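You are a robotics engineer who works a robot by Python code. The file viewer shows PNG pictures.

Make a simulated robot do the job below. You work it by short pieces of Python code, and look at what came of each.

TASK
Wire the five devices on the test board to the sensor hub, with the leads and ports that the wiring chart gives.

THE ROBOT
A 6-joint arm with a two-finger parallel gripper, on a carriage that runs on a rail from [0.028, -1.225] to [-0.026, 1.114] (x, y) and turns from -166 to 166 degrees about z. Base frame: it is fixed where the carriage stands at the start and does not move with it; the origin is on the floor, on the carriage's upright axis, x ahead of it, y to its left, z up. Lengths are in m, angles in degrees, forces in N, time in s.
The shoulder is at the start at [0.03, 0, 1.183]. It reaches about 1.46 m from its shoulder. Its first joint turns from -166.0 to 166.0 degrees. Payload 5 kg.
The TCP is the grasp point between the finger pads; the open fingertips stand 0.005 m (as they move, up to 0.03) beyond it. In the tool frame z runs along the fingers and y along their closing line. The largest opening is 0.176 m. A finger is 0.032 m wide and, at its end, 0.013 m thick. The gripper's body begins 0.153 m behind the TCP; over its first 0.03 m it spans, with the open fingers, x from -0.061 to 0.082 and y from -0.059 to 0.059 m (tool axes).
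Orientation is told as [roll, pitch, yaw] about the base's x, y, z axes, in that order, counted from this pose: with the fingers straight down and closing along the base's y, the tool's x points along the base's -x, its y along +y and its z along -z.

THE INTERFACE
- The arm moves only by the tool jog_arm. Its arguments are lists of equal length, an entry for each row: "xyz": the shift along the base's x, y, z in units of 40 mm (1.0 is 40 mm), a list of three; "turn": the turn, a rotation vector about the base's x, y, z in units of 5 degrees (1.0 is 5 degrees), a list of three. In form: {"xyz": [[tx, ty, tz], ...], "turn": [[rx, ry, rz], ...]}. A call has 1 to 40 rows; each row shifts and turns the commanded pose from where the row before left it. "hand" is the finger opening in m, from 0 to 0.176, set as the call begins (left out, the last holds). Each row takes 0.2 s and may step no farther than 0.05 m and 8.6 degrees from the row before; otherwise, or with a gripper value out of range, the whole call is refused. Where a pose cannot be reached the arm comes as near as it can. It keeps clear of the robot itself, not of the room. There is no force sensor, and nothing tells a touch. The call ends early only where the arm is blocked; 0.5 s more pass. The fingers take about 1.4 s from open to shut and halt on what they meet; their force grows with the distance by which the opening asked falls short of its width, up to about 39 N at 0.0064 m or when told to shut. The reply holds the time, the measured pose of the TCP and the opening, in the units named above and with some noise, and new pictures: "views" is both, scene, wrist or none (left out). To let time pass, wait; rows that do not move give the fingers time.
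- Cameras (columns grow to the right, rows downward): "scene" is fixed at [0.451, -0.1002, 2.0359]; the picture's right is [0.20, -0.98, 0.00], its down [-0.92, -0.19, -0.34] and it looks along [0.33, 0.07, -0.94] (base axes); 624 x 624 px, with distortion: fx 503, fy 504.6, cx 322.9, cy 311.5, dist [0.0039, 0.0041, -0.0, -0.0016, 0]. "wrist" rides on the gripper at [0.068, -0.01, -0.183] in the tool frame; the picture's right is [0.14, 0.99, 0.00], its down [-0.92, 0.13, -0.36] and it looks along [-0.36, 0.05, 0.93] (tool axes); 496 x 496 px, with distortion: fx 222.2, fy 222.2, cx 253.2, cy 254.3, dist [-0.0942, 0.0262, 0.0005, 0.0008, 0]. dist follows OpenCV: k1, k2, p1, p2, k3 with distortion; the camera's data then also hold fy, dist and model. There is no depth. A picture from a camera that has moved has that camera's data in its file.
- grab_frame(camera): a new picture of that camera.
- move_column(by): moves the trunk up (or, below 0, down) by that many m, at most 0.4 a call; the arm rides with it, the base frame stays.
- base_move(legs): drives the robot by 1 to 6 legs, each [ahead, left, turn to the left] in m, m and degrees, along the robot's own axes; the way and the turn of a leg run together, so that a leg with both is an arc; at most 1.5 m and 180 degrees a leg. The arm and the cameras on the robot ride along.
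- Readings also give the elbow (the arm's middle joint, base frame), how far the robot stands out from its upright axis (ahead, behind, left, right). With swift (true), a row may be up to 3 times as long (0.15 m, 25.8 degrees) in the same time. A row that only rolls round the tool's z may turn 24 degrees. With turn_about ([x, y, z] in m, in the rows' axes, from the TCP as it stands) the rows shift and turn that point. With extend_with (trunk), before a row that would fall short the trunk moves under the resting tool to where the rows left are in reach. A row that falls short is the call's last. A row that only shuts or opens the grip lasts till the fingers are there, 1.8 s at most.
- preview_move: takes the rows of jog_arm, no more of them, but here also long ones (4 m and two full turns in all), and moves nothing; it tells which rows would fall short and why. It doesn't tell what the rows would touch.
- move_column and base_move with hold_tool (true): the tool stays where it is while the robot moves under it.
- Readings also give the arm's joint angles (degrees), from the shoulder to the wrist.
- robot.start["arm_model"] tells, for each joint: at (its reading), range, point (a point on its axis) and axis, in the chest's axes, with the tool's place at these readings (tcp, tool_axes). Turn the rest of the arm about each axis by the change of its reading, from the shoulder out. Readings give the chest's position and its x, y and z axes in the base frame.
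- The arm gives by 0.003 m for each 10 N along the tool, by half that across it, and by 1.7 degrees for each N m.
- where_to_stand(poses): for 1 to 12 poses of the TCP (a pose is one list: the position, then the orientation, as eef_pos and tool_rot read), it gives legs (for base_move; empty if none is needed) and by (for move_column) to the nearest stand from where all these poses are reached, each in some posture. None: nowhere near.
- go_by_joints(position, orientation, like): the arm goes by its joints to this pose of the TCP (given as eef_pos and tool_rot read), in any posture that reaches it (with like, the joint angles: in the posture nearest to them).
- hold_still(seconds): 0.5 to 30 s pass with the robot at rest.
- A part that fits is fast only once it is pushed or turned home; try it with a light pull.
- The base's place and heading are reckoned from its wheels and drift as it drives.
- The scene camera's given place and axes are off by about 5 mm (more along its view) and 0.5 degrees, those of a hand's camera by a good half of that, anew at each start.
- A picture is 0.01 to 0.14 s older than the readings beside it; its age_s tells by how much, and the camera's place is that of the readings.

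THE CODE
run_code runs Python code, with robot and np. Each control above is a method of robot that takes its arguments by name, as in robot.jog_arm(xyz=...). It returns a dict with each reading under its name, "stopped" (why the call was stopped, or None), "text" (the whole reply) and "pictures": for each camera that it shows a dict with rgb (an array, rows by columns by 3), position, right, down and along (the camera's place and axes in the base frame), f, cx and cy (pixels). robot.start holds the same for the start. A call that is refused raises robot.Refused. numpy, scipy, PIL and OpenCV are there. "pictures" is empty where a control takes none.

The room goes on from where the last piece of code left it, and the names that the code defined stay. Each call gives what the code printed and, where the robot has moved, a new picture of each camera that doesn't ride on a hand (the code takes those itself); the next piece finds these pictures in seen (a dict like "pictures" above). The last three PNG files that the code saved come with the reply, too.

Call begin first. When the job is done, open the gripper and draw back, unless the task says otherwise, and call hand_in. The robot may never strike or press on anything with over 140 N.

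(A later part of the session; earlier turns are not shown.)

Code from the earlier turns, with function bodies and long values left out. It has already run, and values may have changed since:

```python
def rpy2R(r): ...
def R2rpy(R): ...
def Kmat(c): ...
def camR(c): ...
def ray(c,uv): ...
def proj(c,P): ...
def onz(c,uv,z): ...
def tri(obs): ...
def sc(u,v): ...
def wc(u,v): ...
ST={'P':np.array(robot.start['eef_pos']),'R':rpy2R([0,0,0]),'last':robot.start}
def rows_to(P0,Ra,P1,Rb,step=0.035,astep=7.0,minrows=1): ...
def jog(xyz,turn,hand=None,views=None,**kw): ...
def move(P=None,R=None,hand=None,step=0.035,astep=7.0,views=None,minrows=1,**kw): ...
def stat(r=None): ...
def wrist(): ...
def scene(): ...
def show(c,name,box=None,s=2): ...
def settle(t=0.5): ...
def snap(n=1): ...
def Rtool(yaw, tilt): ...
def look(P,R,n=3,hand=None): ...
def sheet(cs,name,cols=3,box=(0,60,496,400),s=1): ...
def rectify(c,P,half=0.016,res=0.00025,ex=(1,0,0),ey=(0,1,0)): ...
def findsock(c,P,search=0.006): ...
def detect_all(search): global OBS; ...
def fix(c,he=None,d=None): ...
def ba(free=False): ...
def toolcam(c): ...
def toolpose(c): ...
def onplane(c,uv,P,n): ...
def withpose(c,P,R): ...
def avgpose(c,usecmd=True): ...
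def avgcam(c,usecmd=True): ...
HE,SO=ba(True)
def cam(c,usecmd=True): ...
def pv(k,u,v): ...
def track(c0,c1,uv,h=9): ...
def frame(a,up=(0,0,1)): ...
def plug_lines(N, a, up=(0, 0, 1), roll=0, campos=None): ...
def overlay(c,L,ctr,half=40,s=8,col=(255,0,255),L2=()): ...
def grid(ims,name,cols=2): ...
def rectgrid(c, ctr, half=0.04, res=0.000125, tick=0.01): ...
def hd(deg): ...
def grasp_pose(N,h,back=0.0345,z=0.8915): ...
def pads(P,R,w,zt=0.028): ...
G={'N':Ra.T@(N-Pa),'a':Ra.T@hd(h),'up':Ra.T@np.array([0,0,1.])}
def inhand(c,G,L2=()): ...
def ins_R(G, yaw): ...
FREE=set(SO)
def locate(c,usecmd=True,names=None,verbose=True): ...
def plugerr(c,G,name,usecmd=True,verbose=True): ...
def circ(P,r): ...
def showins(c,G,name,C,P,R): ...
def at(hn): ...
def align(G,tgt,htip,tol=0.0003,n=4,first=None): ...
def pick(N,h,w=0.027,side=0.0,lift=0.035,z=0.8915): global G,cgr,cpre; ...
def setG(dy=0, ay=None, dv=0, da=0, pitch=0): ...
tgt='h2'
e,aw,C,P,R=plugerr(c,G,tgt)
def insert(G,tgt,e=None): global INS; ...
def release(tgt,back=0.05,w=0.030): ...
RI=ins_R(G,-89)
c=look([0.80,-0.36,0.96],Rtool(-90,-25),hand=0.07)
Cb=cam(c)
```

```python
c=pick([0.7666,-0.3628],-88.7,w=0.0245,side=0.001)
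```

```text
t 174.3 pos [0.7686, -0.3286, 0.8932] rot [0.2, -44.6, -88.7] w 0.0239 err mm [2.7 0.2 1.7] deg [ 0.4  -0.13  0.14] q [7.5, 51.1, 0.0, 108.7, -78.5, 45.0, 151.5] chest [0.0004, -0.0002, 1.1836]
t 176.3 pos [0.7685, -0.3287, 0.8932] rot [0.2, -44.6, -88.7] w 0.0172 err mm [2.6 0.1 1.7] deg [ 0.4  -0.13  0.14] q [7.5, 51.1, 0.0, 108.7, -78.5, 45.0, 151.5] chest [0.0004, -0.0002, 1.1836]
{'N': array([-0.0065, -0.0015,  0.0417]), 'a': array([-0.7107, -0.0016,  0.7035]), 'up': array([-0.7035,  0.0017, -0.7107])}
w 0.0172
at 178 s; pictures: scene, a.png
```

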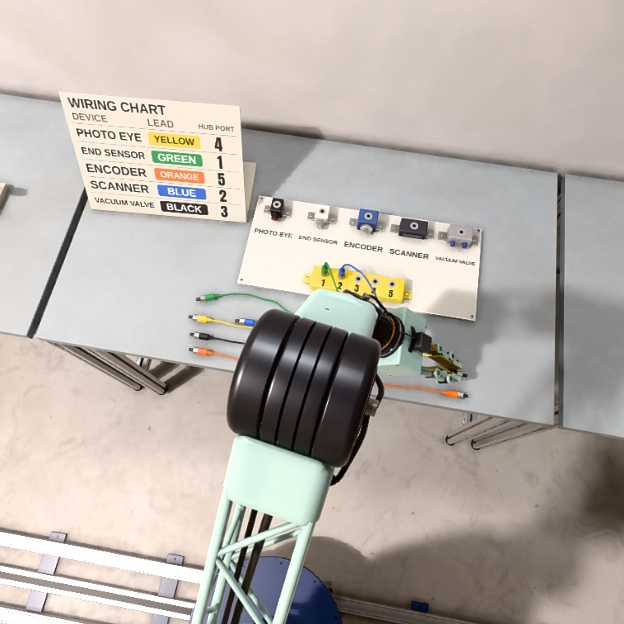

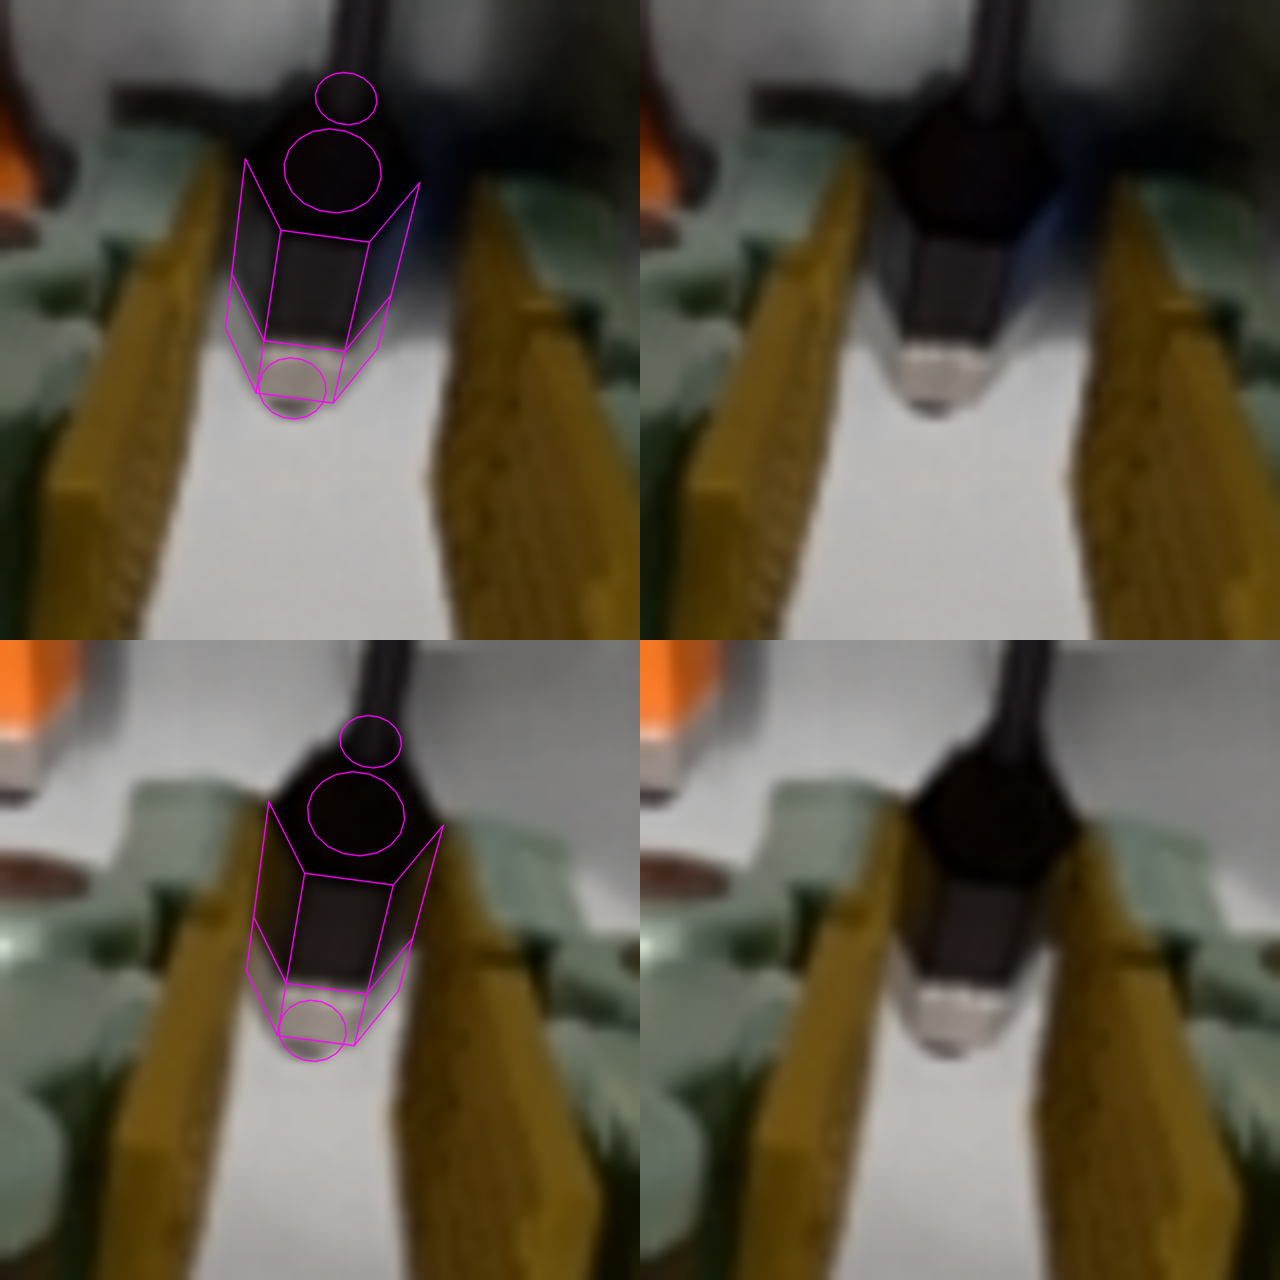

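```python
setG(dy=-0.0004)
move([0.80,-0.29,0.98],Rtool(-89,20),step=0.015,astep=5)
RI=ins_R(G,-89);tgt='h3'
move([0.96,-0.22,0.985],RI,step=0.015,astep=5);settle();c=snap(1);show(c,'c.png',(0,0,496,400),1.5)
move(at(0.04)+[0.005,-0.03,0],RI,step=0.012)
move(at(0.035)-[0.001,0,0],RI,step=0.01);settle();stat();c=snap(3)
e,aw,C,P,R=plugerr(c,G,tgt)
grid(showins(c,G,tgt,C,P,R),'b.png');show(c,'a.png',(0,0,496,400),2)
```

```text
t 187.0 pos [0.9621, -0.1084, 0.9719] rot [0.8, 45.5, -88.6] w 0.0172 err mm [ 2.2 -0.7  1.4] deg [ 0.22 -0.56 -0.17] q [20.4, 61.5, 0.0, 65.6, 43.2, 77.1, 49.2] chest [0.0004, -0.0002, 1.1836]
 loc [('scan', 0.99, [-0.02, -0.15]), ('h4', 0.88, [-0.04, 0.26]), ('h3', 0.97, [-0.06, -0.02]), ('eye', 0.96, [0.08, 0.04]), ('enc', 0.98, [0.02, -0.06]), ('end', 0.97, [0.08, 0.06])] d [ 0.39 -0.05 -0.41] [ 0.05 -0.03 -0.11]
 tip-socket mm [ 0.34 -0.56 23.88] nut [ 0.26 -0.59 35.38] lean deg [0.38 0.19] w 0.0172
at 187 s; pictures: scene, c.png, b.png, a.png
```

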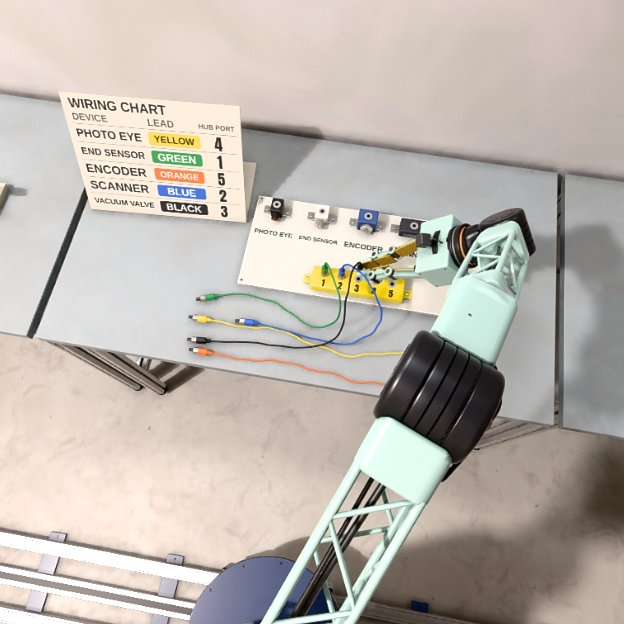

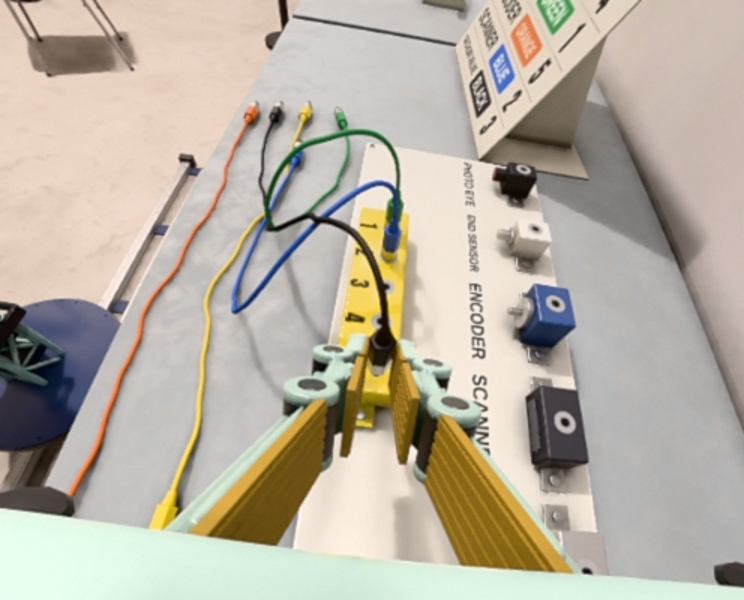

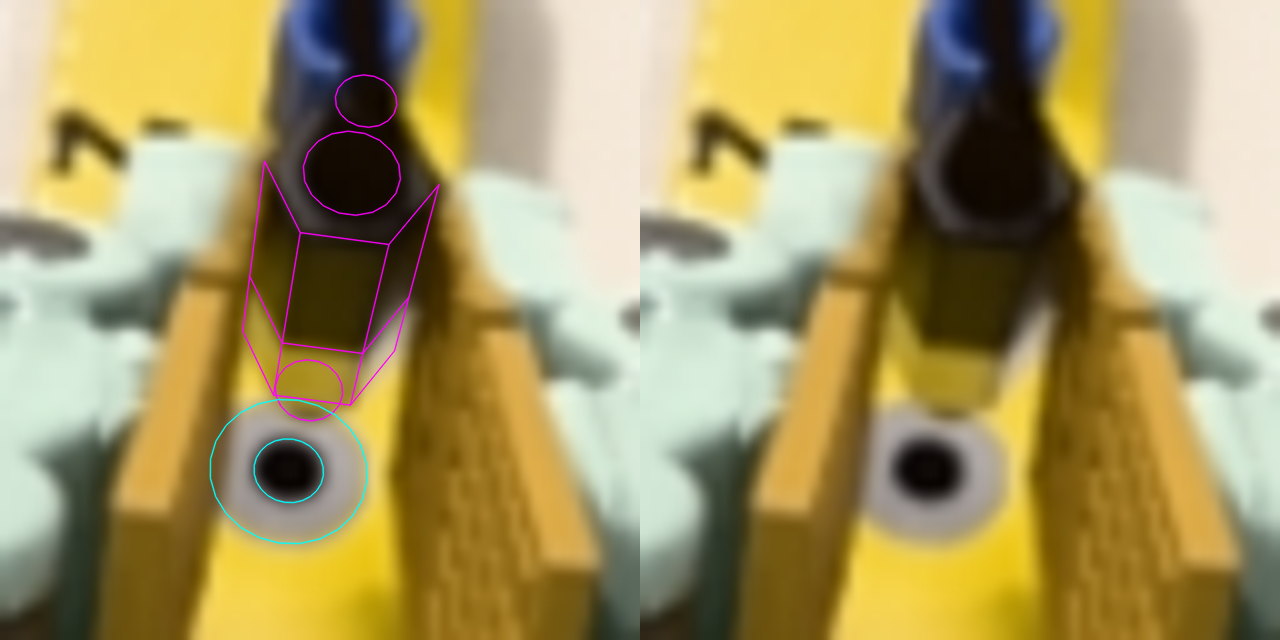

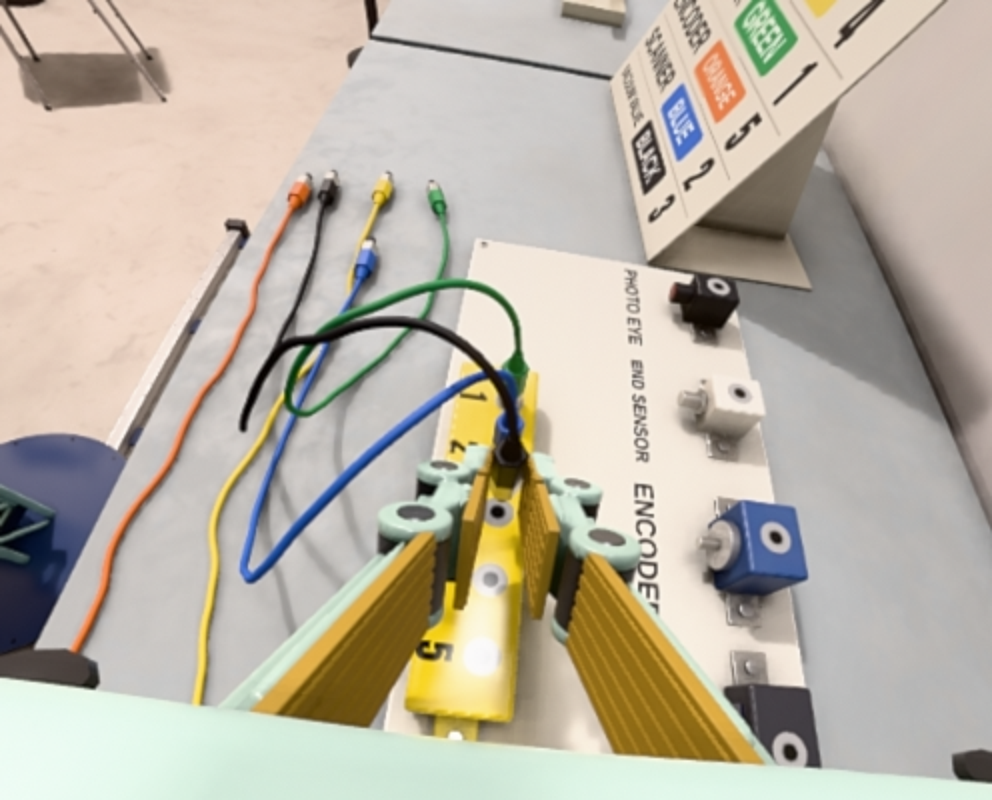

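```python
ok=insert(G,tgt,e);print(ok)
if ok: release(tgt)
```

```text
tip-socket mm [ 0.09  0.91 15.49] nut [-0.    0.88 26.98] lean deg [0.48 0.18] w 0.0172
 tip-socket mm [ 0.3  -0.17 15.69] nut [ 0.22 -0.21 27.19] lean deg [0.38 0.19] w 0.0172
 tip-socket mm [ 0.29 -0.17 15.74] nut [ 0.21 -0.2  27.24] lean deg [0.38 0.19] w 0.0172
 tip-socket mm [ 0.29 -0.12 16.46] nut [ 0.2  -0.16 27.96] lean deg [0.45 0.19] w 0.0172
 tip-socket mm [-0.33  0.67  3.27] nut [-0.4   0.64 14.77] lean deg [0.37 0.17] w 0.0172
 tip-socket mm [-0.01 -0.35  3.12] nut [-0.09 -0.39 14.61] lean deg [0.36 0.19] w 0.0172
 tip-socket mm [ 0.01 -0.35  3.12] nut [-0.06 -0.39 14.61] lean deg [0.37 0.19] w 0.0172
 tip-socket mm [-0.36  0.67  3.28] nut [-0.43  0.63 14.78] lean deg [0.34 0.17] w 0.0172
cmd tip -1.0 tip-socket mm [ 0.1   0.62 -1.6 ] nut [-0.01  0.57  9.9 ] lean deg [0.58 0.25] w 0.0172
cmd tip -3.5 tip-socket mm [-0.01  0.65 -2.91] nut [-0.11  0.58  8.59] lean deg [0.5  0.38] w 0.0172
cmd tip -6.0 tip-socket mm [-0.03  0.55 -4.91] nut [-0.12  0.46  6.59] lean deg [0.46 0.43] w 0.0172
cmd tip -9.0 tip-socket mm [ 0.15  0.38 -6.28] nut [0.04 0.25 5.22] lean deg [0.55 0.63] w 0.0172
cmd tip -12.0 tip-socket mm [ 0.04  0.38 -7.09] nut [-0.05  0.21  4.4 ] lean deg [0.44 0.83] w 0.0172
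cmd tip -14.0 tip-socket mm [  0.03   0.44 -10.48] nut [-0.08  0.33  1.02] lean deg [0.54 0.56] w 0.0172
cmd tip -15.5 tip-socket mm [ -0.02   0.42 -11.57] nut [-0.14  0.29 -0.07] lean deg [0.58 0.66] w 0.0172
cmd tip -17.0 tip-socket mm [ -0.04   0.41 -11.48] nut [-0.15  0.25  0.02] lean deg [0.53 0.81] w 0.0172
pull  cmd -9.5 tip-socket mm [ -0.02   0.35 -11.14] nut [-0.09  0.34  0.36] lean deg [0.37 0.06] w 0.0172
True
at 209 s; pictures: scene, a.png, b.png, c.png
```

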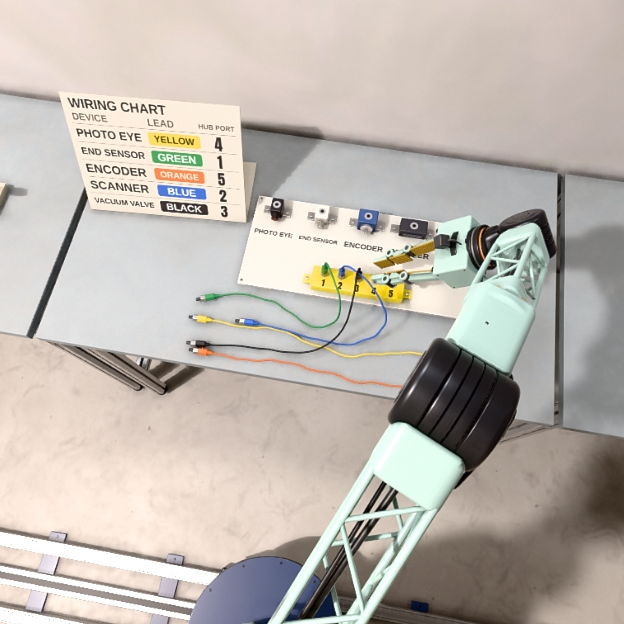

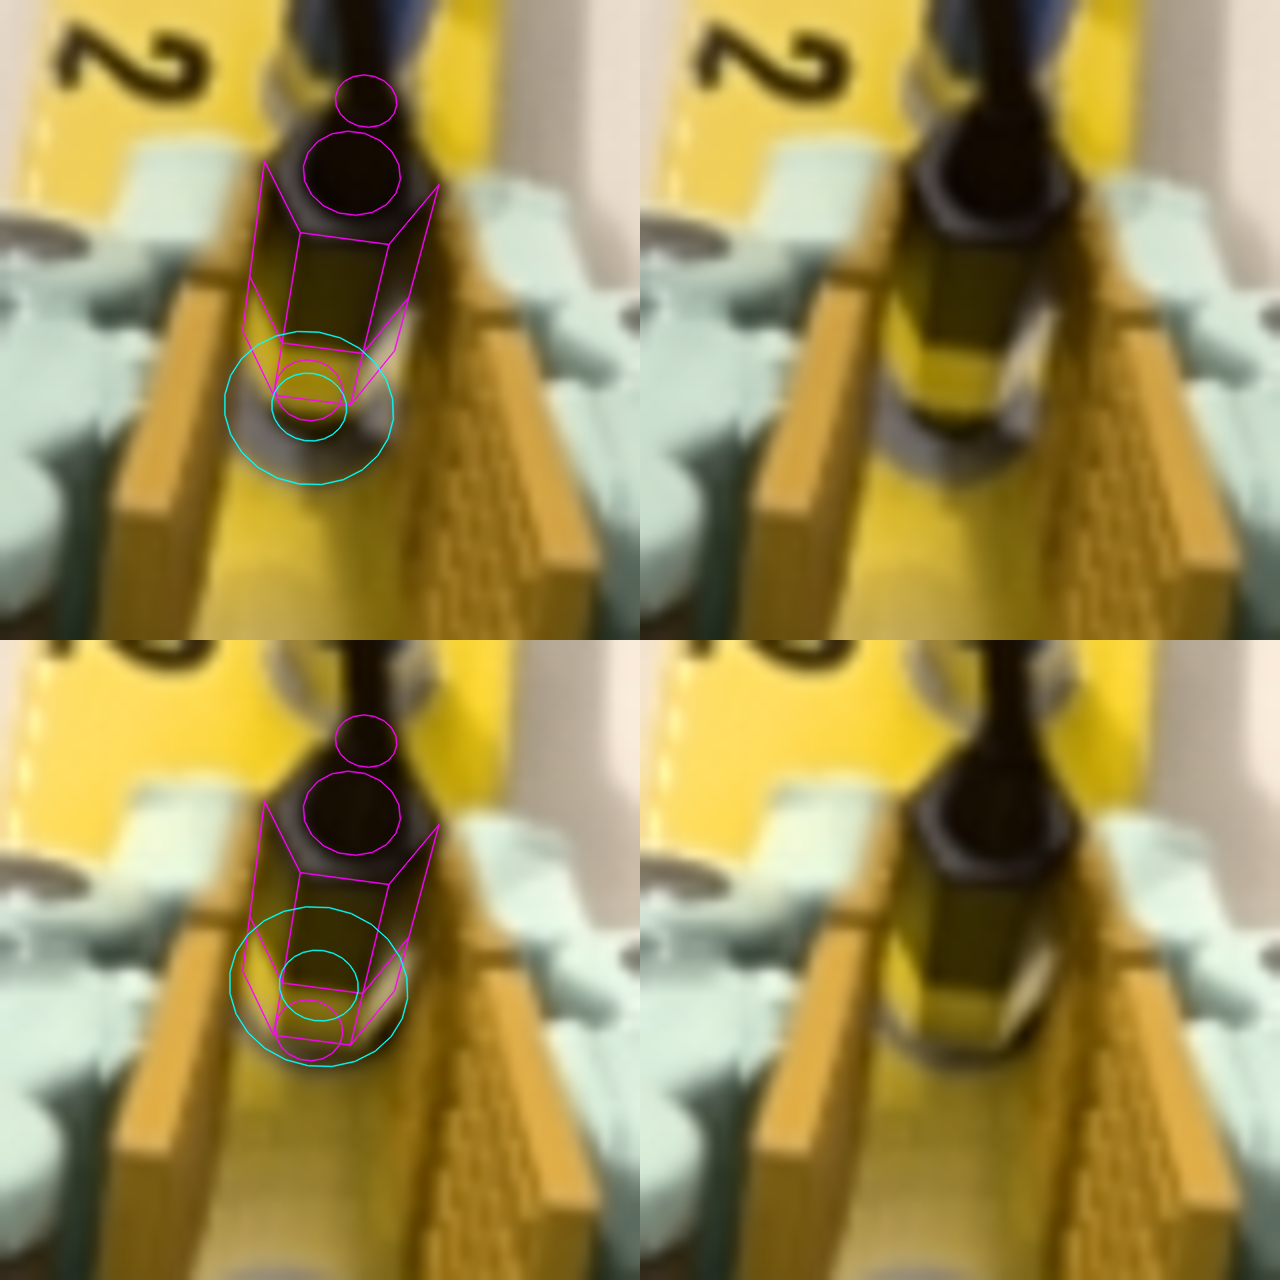

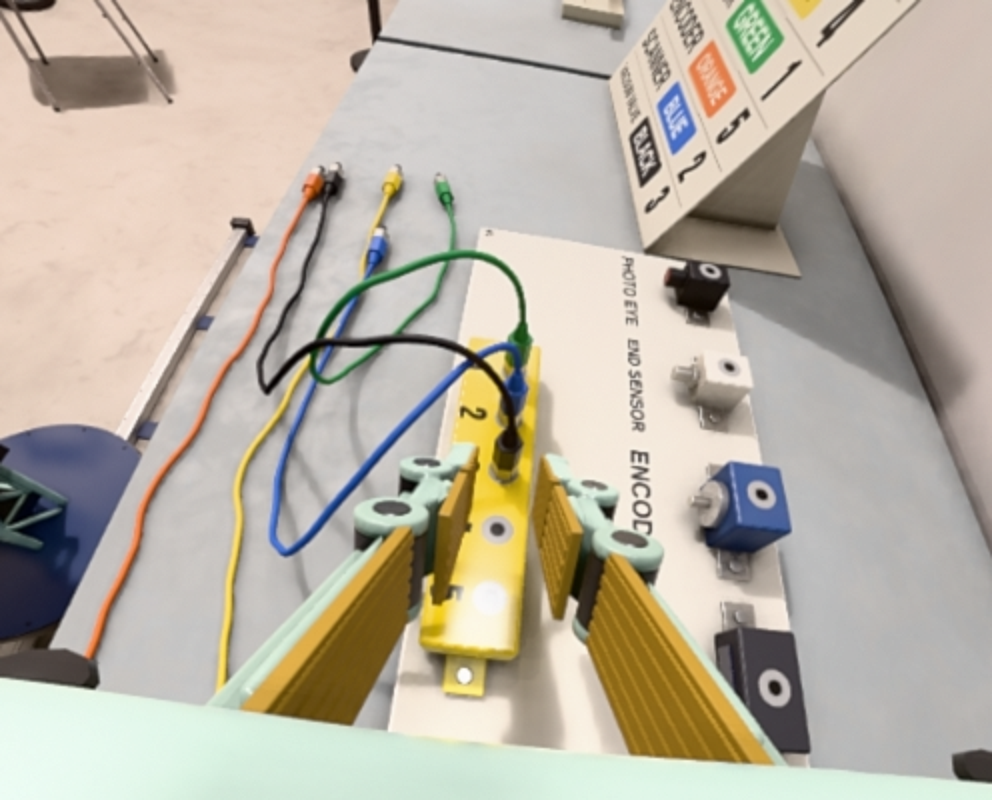

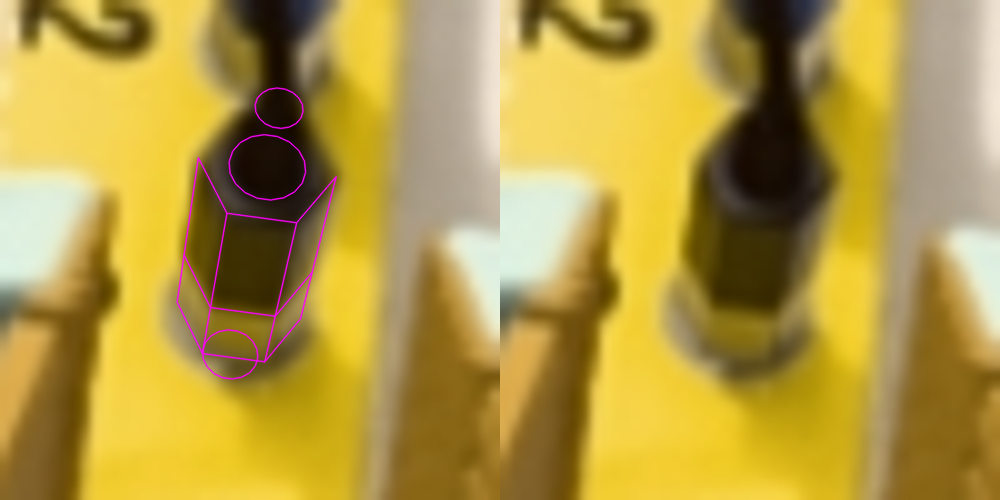

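```python
def align(G,tgt,htip,tol=0.00055,n=4,first=None):
    e=first
    for i in range(n):
        if e is not None: move(ST['P']-e*(1 if i==0 else 0.7)+np.array([0,0,htip])*(1 if i==0 else 0.7),step=0.006)
        settle();c=snap(3);e,aw,C,P,R=plugerr(c,G,tgt,verbose=False)
        if np.hypot(*e[:2])<tol and abs(e[2]-htip)<0.0012: break
    return e,c,C,P,R
move(ST['P']+[0.01,-0.12,0.05],step=0.02)
c=look([0.77,-0.36,0.96],Rtool(-90,-25),hand=0.10);Cb=cam(c)
grid([rectgrid(Cb,[0.81,-0.33,0.874]),rectgrid(Cb,[0.73,-0.35,0.874])],'a.png')
```

```text
t 213.0 pos [0.7728, -0.3601, 0.961] rot [0.5, 25.3, -89.6] w 0.0993 err mm [ 2.8 -0.1  1. ] deg [ 0.3  -0.45  0.19] q [34.1, 50.4, 0.0, 84.6, 24.0, 61.7, 41.1] chest [0.0, -0.0, 1.1832]
at 213 s; pictures: scene, a.png
```

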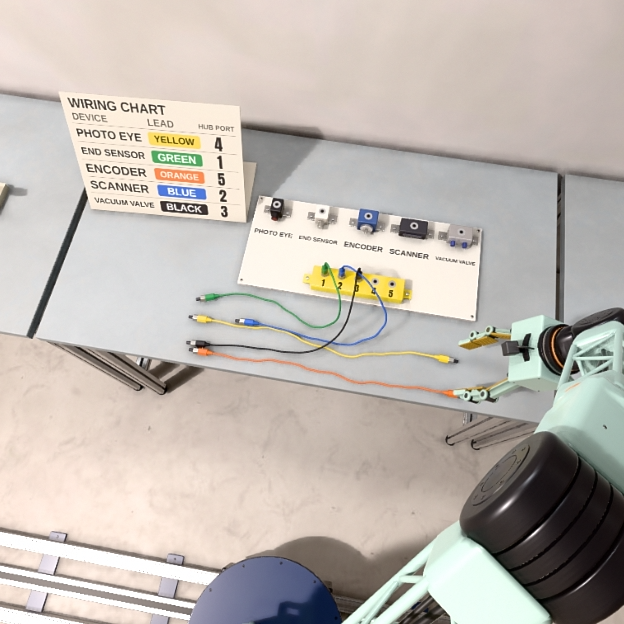

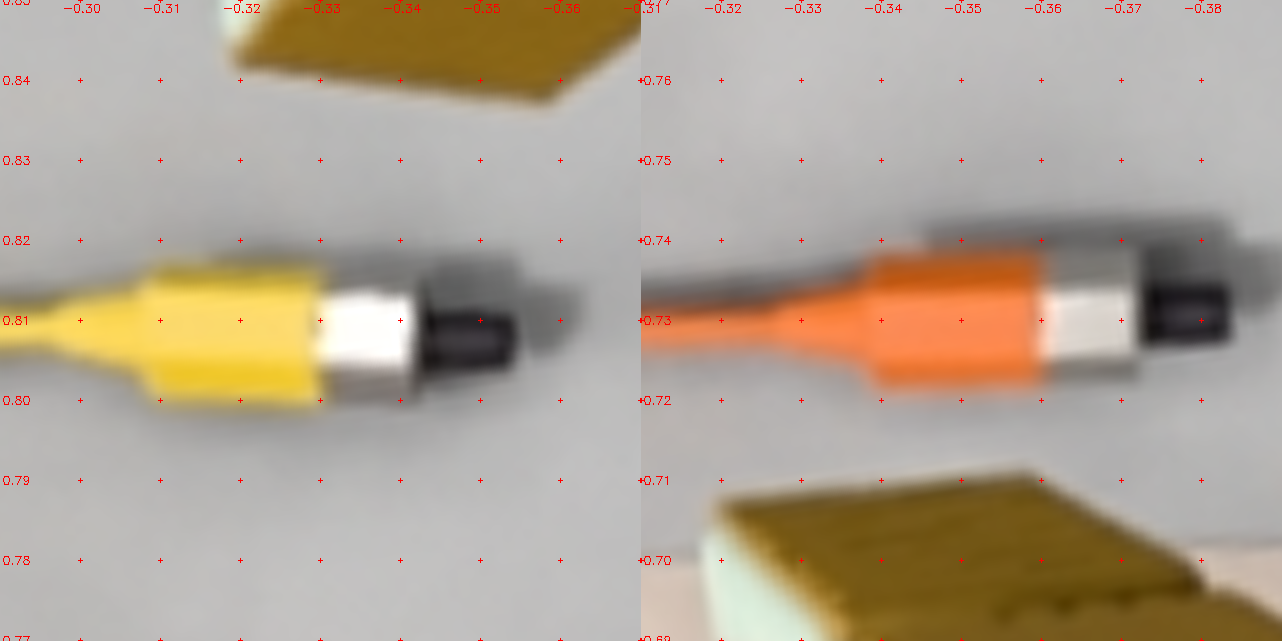

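```python
c=pick([0.8091,-0.3416],-91)
setG(dy=-0.0004)
move([0.83,-0.29,0.98],Rtool(-89,20),step=0.015,astep=5)
RI=ins_R(G,-89);tgt='h4'
move([0.96,-0.23,0.985],RI,step=0.015,astep=5)
move(at(0.04)+[0.005,-0.03,0],RI,step=0.012)
move(at(0.035)-[0.001,0,0],RI,step=0.01);settle();stat();c=snap(3)
e,aw,C,P,R=plugerr(c,G,tgt)
grid(showins(c,G,tgt,C,P,R),'b.png');show(c,'c.png',(0,0,496,400),2)
```

```text
t 219.1 pos [0.8103, -0.3081, 0.892] rot [0.2, -44.5, -90.7] w 0.0275 err mm [ 1.3 -0.2  0.5] deg [ 0.5  -0.15  0.44] q [5.4, 53.1, 0.0, 102.0, -70.7, 47.7, 145.7] chest [0.0, -0.0, 1.1832]
t 221.4 pos [0.8103, -0.3081, 0.892] rot [0.2, -44.5, -90.7] w 0.0171 err mm [ 1.3 -0.2  0.5] deg [ 0.5  -0.15  0.44] q [5.4, 53.1, 0.0, 102.0, -70.7, 47.7, 145.7] chest [0.0, -0.0, 1.1832]
{'N': array([-0.0069, -0.0001,  0.0417]), 'a': array([-0.7113, -0.0056,  0.7028]), 'up': array([-0.7029,  0.0021, -0.7113])}
w 0.0171
t 231.0 pos [0.9625, -0.1493, 0.9711] rot [0.6, 45.7, -89.0] w 0.0173 err mm [1.6 0.1 0.3] deg [ 0.36 -0.41 -0.43] q [22.6, 63.1, 0.0, 62.0, 42.2, 80.0, 49.5] chest [0.0, -0.0, 1.1832]
 loc [('scan', 0.99, [-0.02, -0.06]), ('h4', 0.97, [-0.01, 0.04]), ('eye', 0.95, [0.07, -0.02]), ('enc', 0.97, [0.0, -0.02]), ('end', 0.96, [0.02, 0.06])] d [ 0.72  0.42 -0.11] [ 0.16 -0.04 -0.16]
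 tip-socket mm [ 0.19  0.84 23.52] nut [ 0.13  0.75 35.02] lean deg [0.29 0.44] w 0.0173
at 231 s; pictures: scene, a.png, b.png, c.png
```

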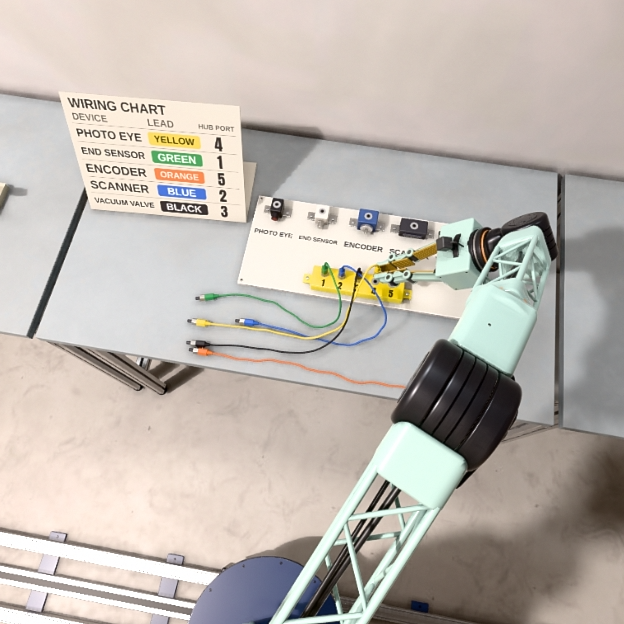

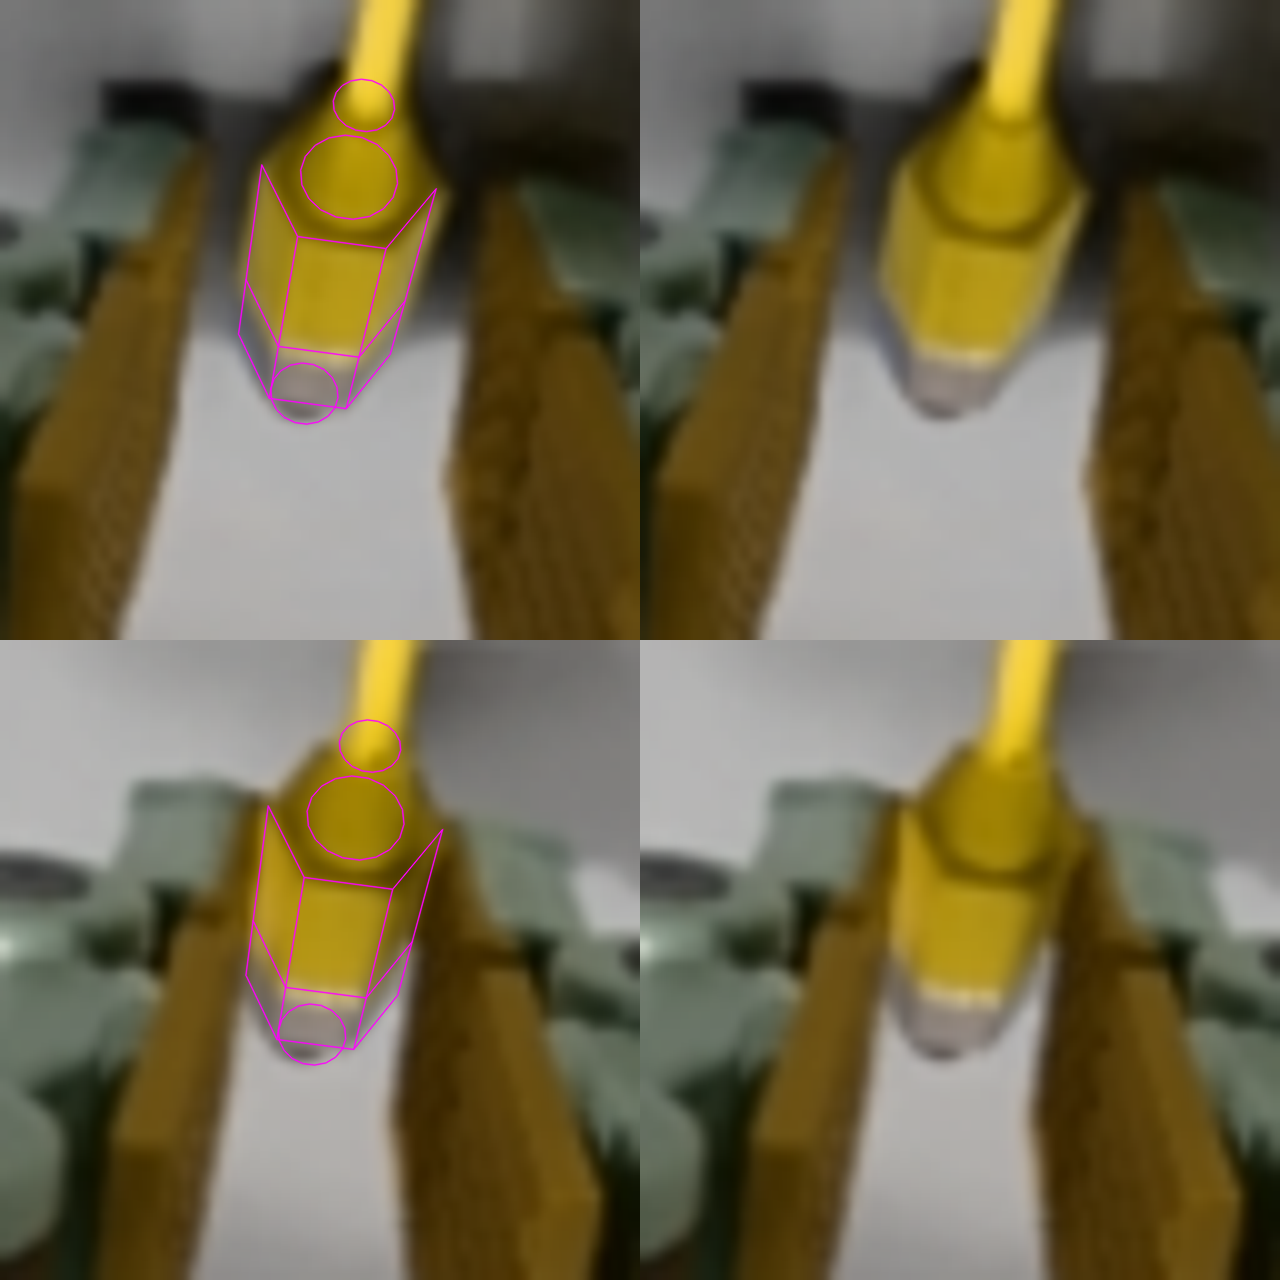

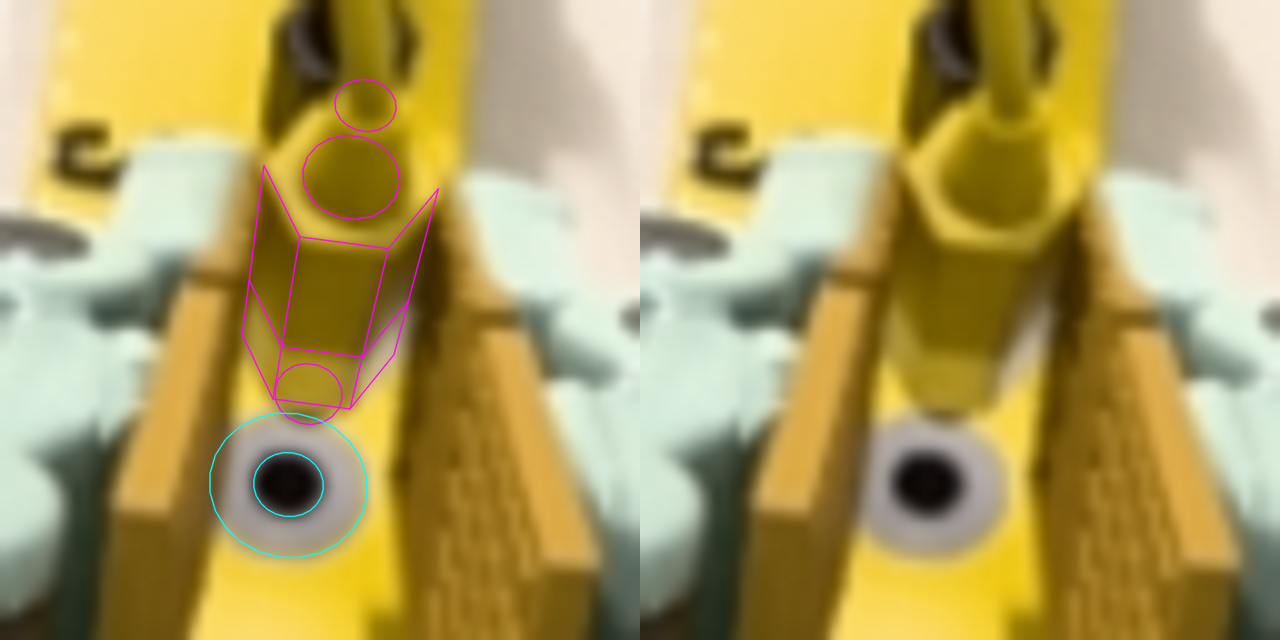

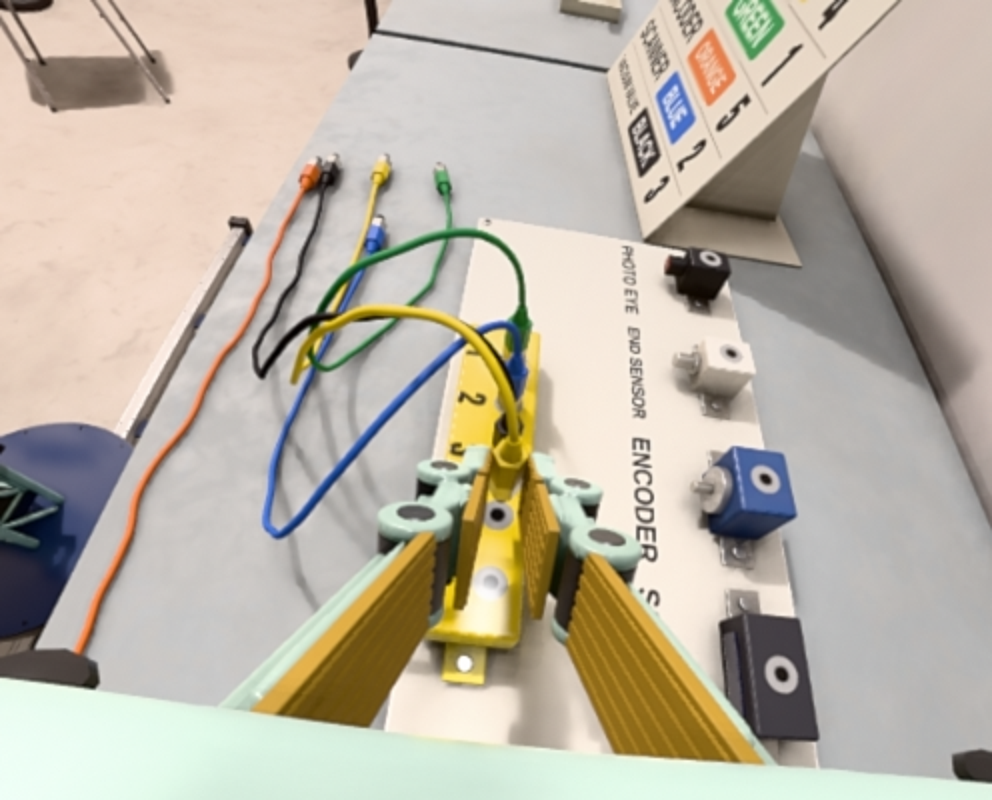

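```python
ok=insert(G,tgt,e);print(ok)
if ok: release(tgt)
```

```text
tip-socket mm [ 0.15  0.85 15.9 ] nut [ 0.08  0.76 27.4 ] lean deg [0.32 0.45] w 0.0173
 tip-socket mm [ 0.34 -0.09 15.78] nut [ 0.27 -0.18 27.28] lean deg [0.36 0.45] w 0.0173
 tip-socket mm [0.4  0.08 4.21] nut [ 0.35  0.   15.71] lean deg [0.25 0.41] w 0.0173
 tip-socket mm [-0.43 -0.05  2.71] nut [-0.49 -0.14 14.21] lean deg [0.29 0.43] w 0.0173
cmd tip -1.0 tip-socket mm [ 0.1   0.3  -0.88] nut [-0.01  0.2  10.62] lean deg [0.54 0.51] w 0.0173
cmd tip -3.5 tip-socket mm [ 0.15  0.36 -2.56] nut [0.07 0.24 8.94] lean deg [0.42 0.59] w 0.0173
cmd tip -6.0 tip-socket mm [ 0.32  0.36 -5.11] nut [0.24 0.23 6.39] lean deg [0.39 0.66] w 0.0173
cmd tip -9.0 tip-socket mm [ 0.16  0.4  -6.19] nut [0.08 0.23 5.31] lean deg [0.4  0.84] w 0.0173
cmd tip -12.0 tip-socket mm [ 0.21  0.36 -7.6 ] nut [0.12 0.14 3.9 ] lean deg [0.45 1.11] w 0.0173
cmd tip -14.0 tip-socket mm [ 0.12  0.37 -9.9 ] nut [0.05 0.18 1.6 ] lean deg [0.39 0.96] w 0.0173
cmd tip -15.5 tip-socket mm [  0.18   0.31 -11.45] nut [0.1  0.11 0.04] lean deg [0.4  0.96] w 0.0173
pull  cmd -9.5 tip-socket mm [  0.2    0.3  -11.67] nut [ 0.12  0.25 -0.17] lean deg [0.37 0.25] w 0.0173
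True
at 248 s; pictures: scene, a.png, b.png, c.png
```

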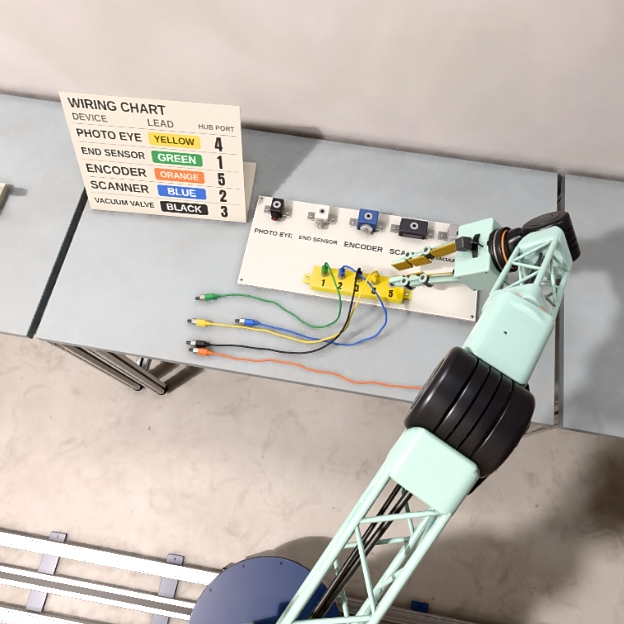

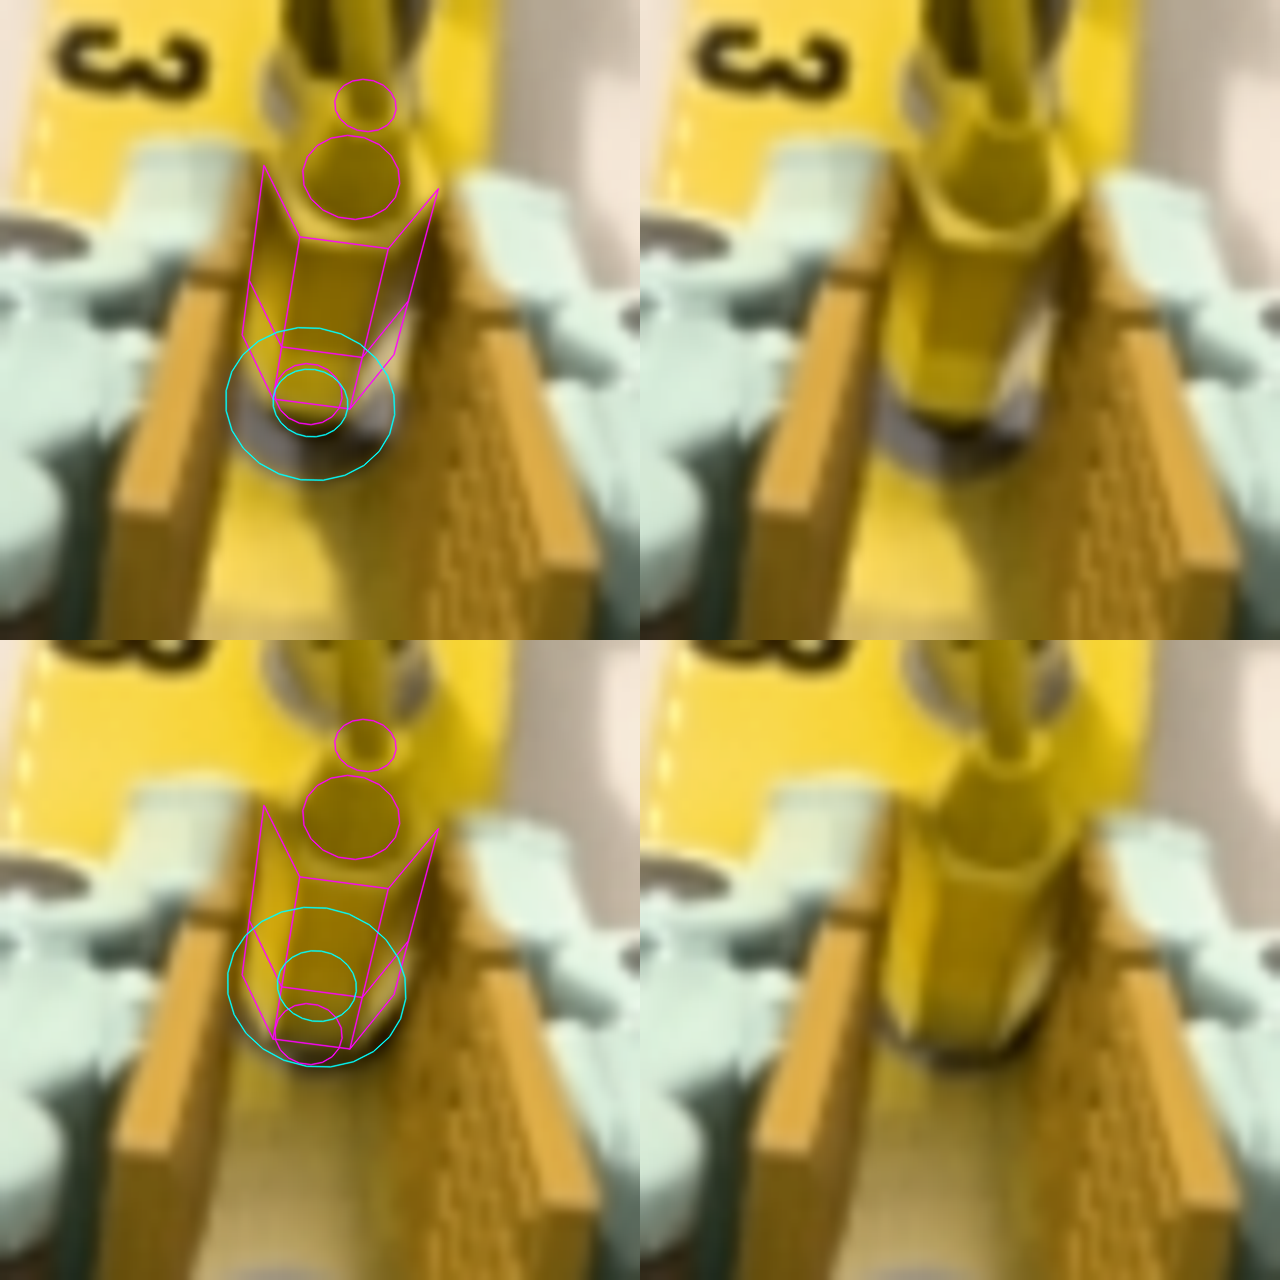

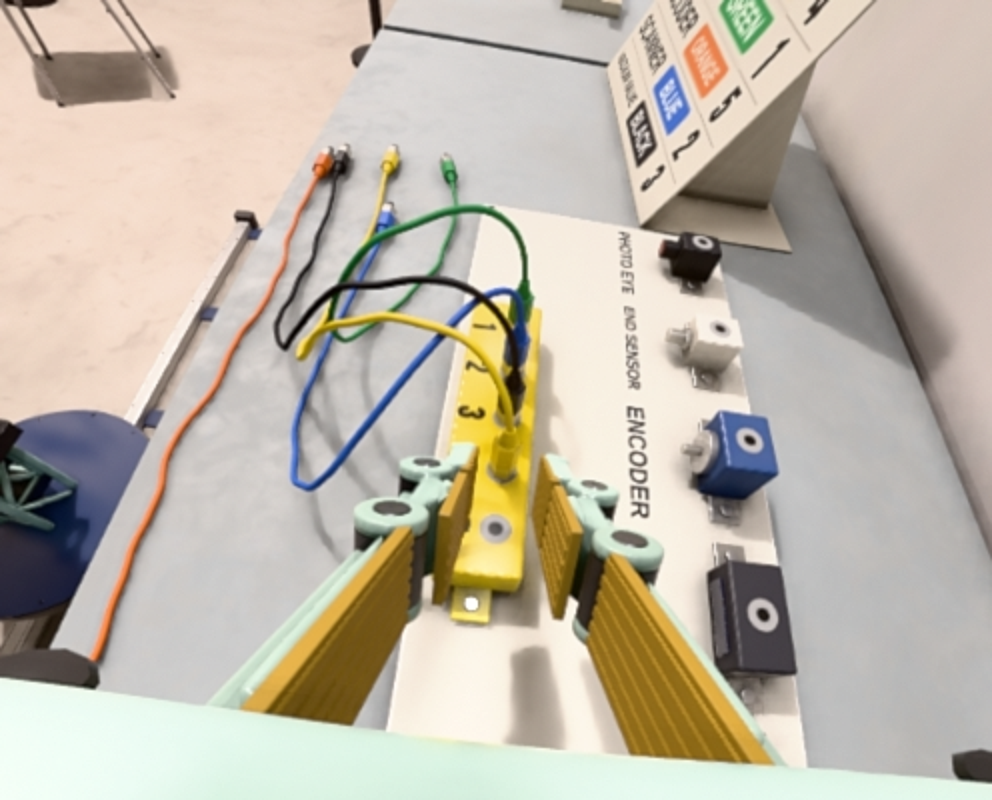

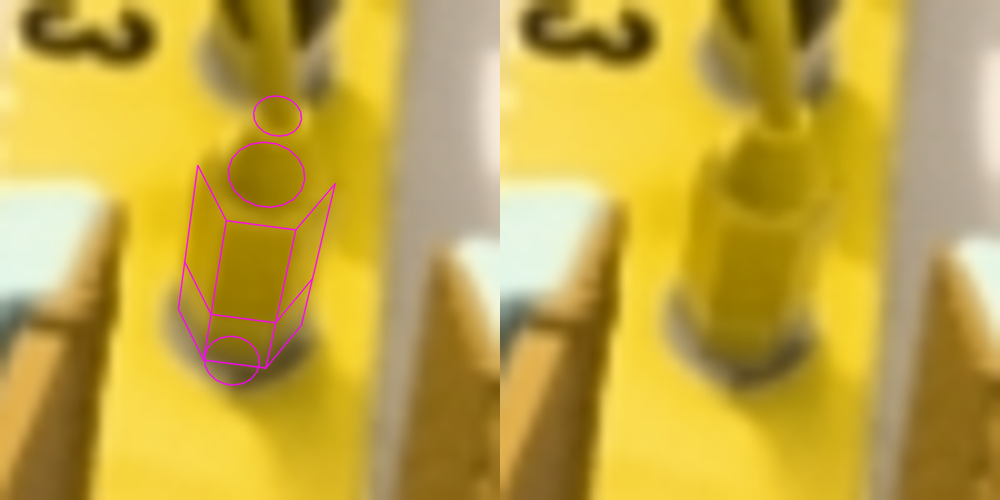

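```python
move(ST['P']+[0.0,-0.10,0.05],step=0.02)
move([0.76,-0.35,0.99],Rtool(-89,0))
c=pick([0.7302,-0.3720],-88.6)
setG(dy=-0.0004)
move([0.79,-0.34,0.98],Rtool(-89,20),step=0.015,astep=5)
RI=ins_R(G,-89);tgt='h5'
move([0.96,-0.29,0.985],RI,step=0.012,astep=5);settle();c=snap(1);show(c,'c.png',(0,0,496,400),2)
```

```text
t 257.4 pos [0.7296, -0.3369, 0.8914] rot [0.3, -44.6, -88.7] w 0.027 err mm [ 0.7  1.  -0.1] deg [ 0.4  -0.2   0.11] q [8.5, 49.8, 0.0, 113.9, -83.5, 44.0, 157.0] chest [0.0014, -0.0, 1.1812]
t 259.6 pos [0.7296, -0.3369, 0.8914] rot [0.3, -44.6, -88.7] w 0.0171 err mm [ 0.7  1.  -0.1] deg [ 0.4  -0.2   0.11] q [8.5, 49.8, 0.0, 113.9, -83.5, 44.0, 157.0] chest [0.0014, -0.0, 1.1812]
{'N': array([-0.0076,  0.0001,  0.0424]), 'a': array([-0.7108, -0.0016,  0.7034]), 'up': array([-0.7034,  0.0029, -0.7107])}
w 0.0171
at 267 s; pictures: scene, a.png, c.png
```

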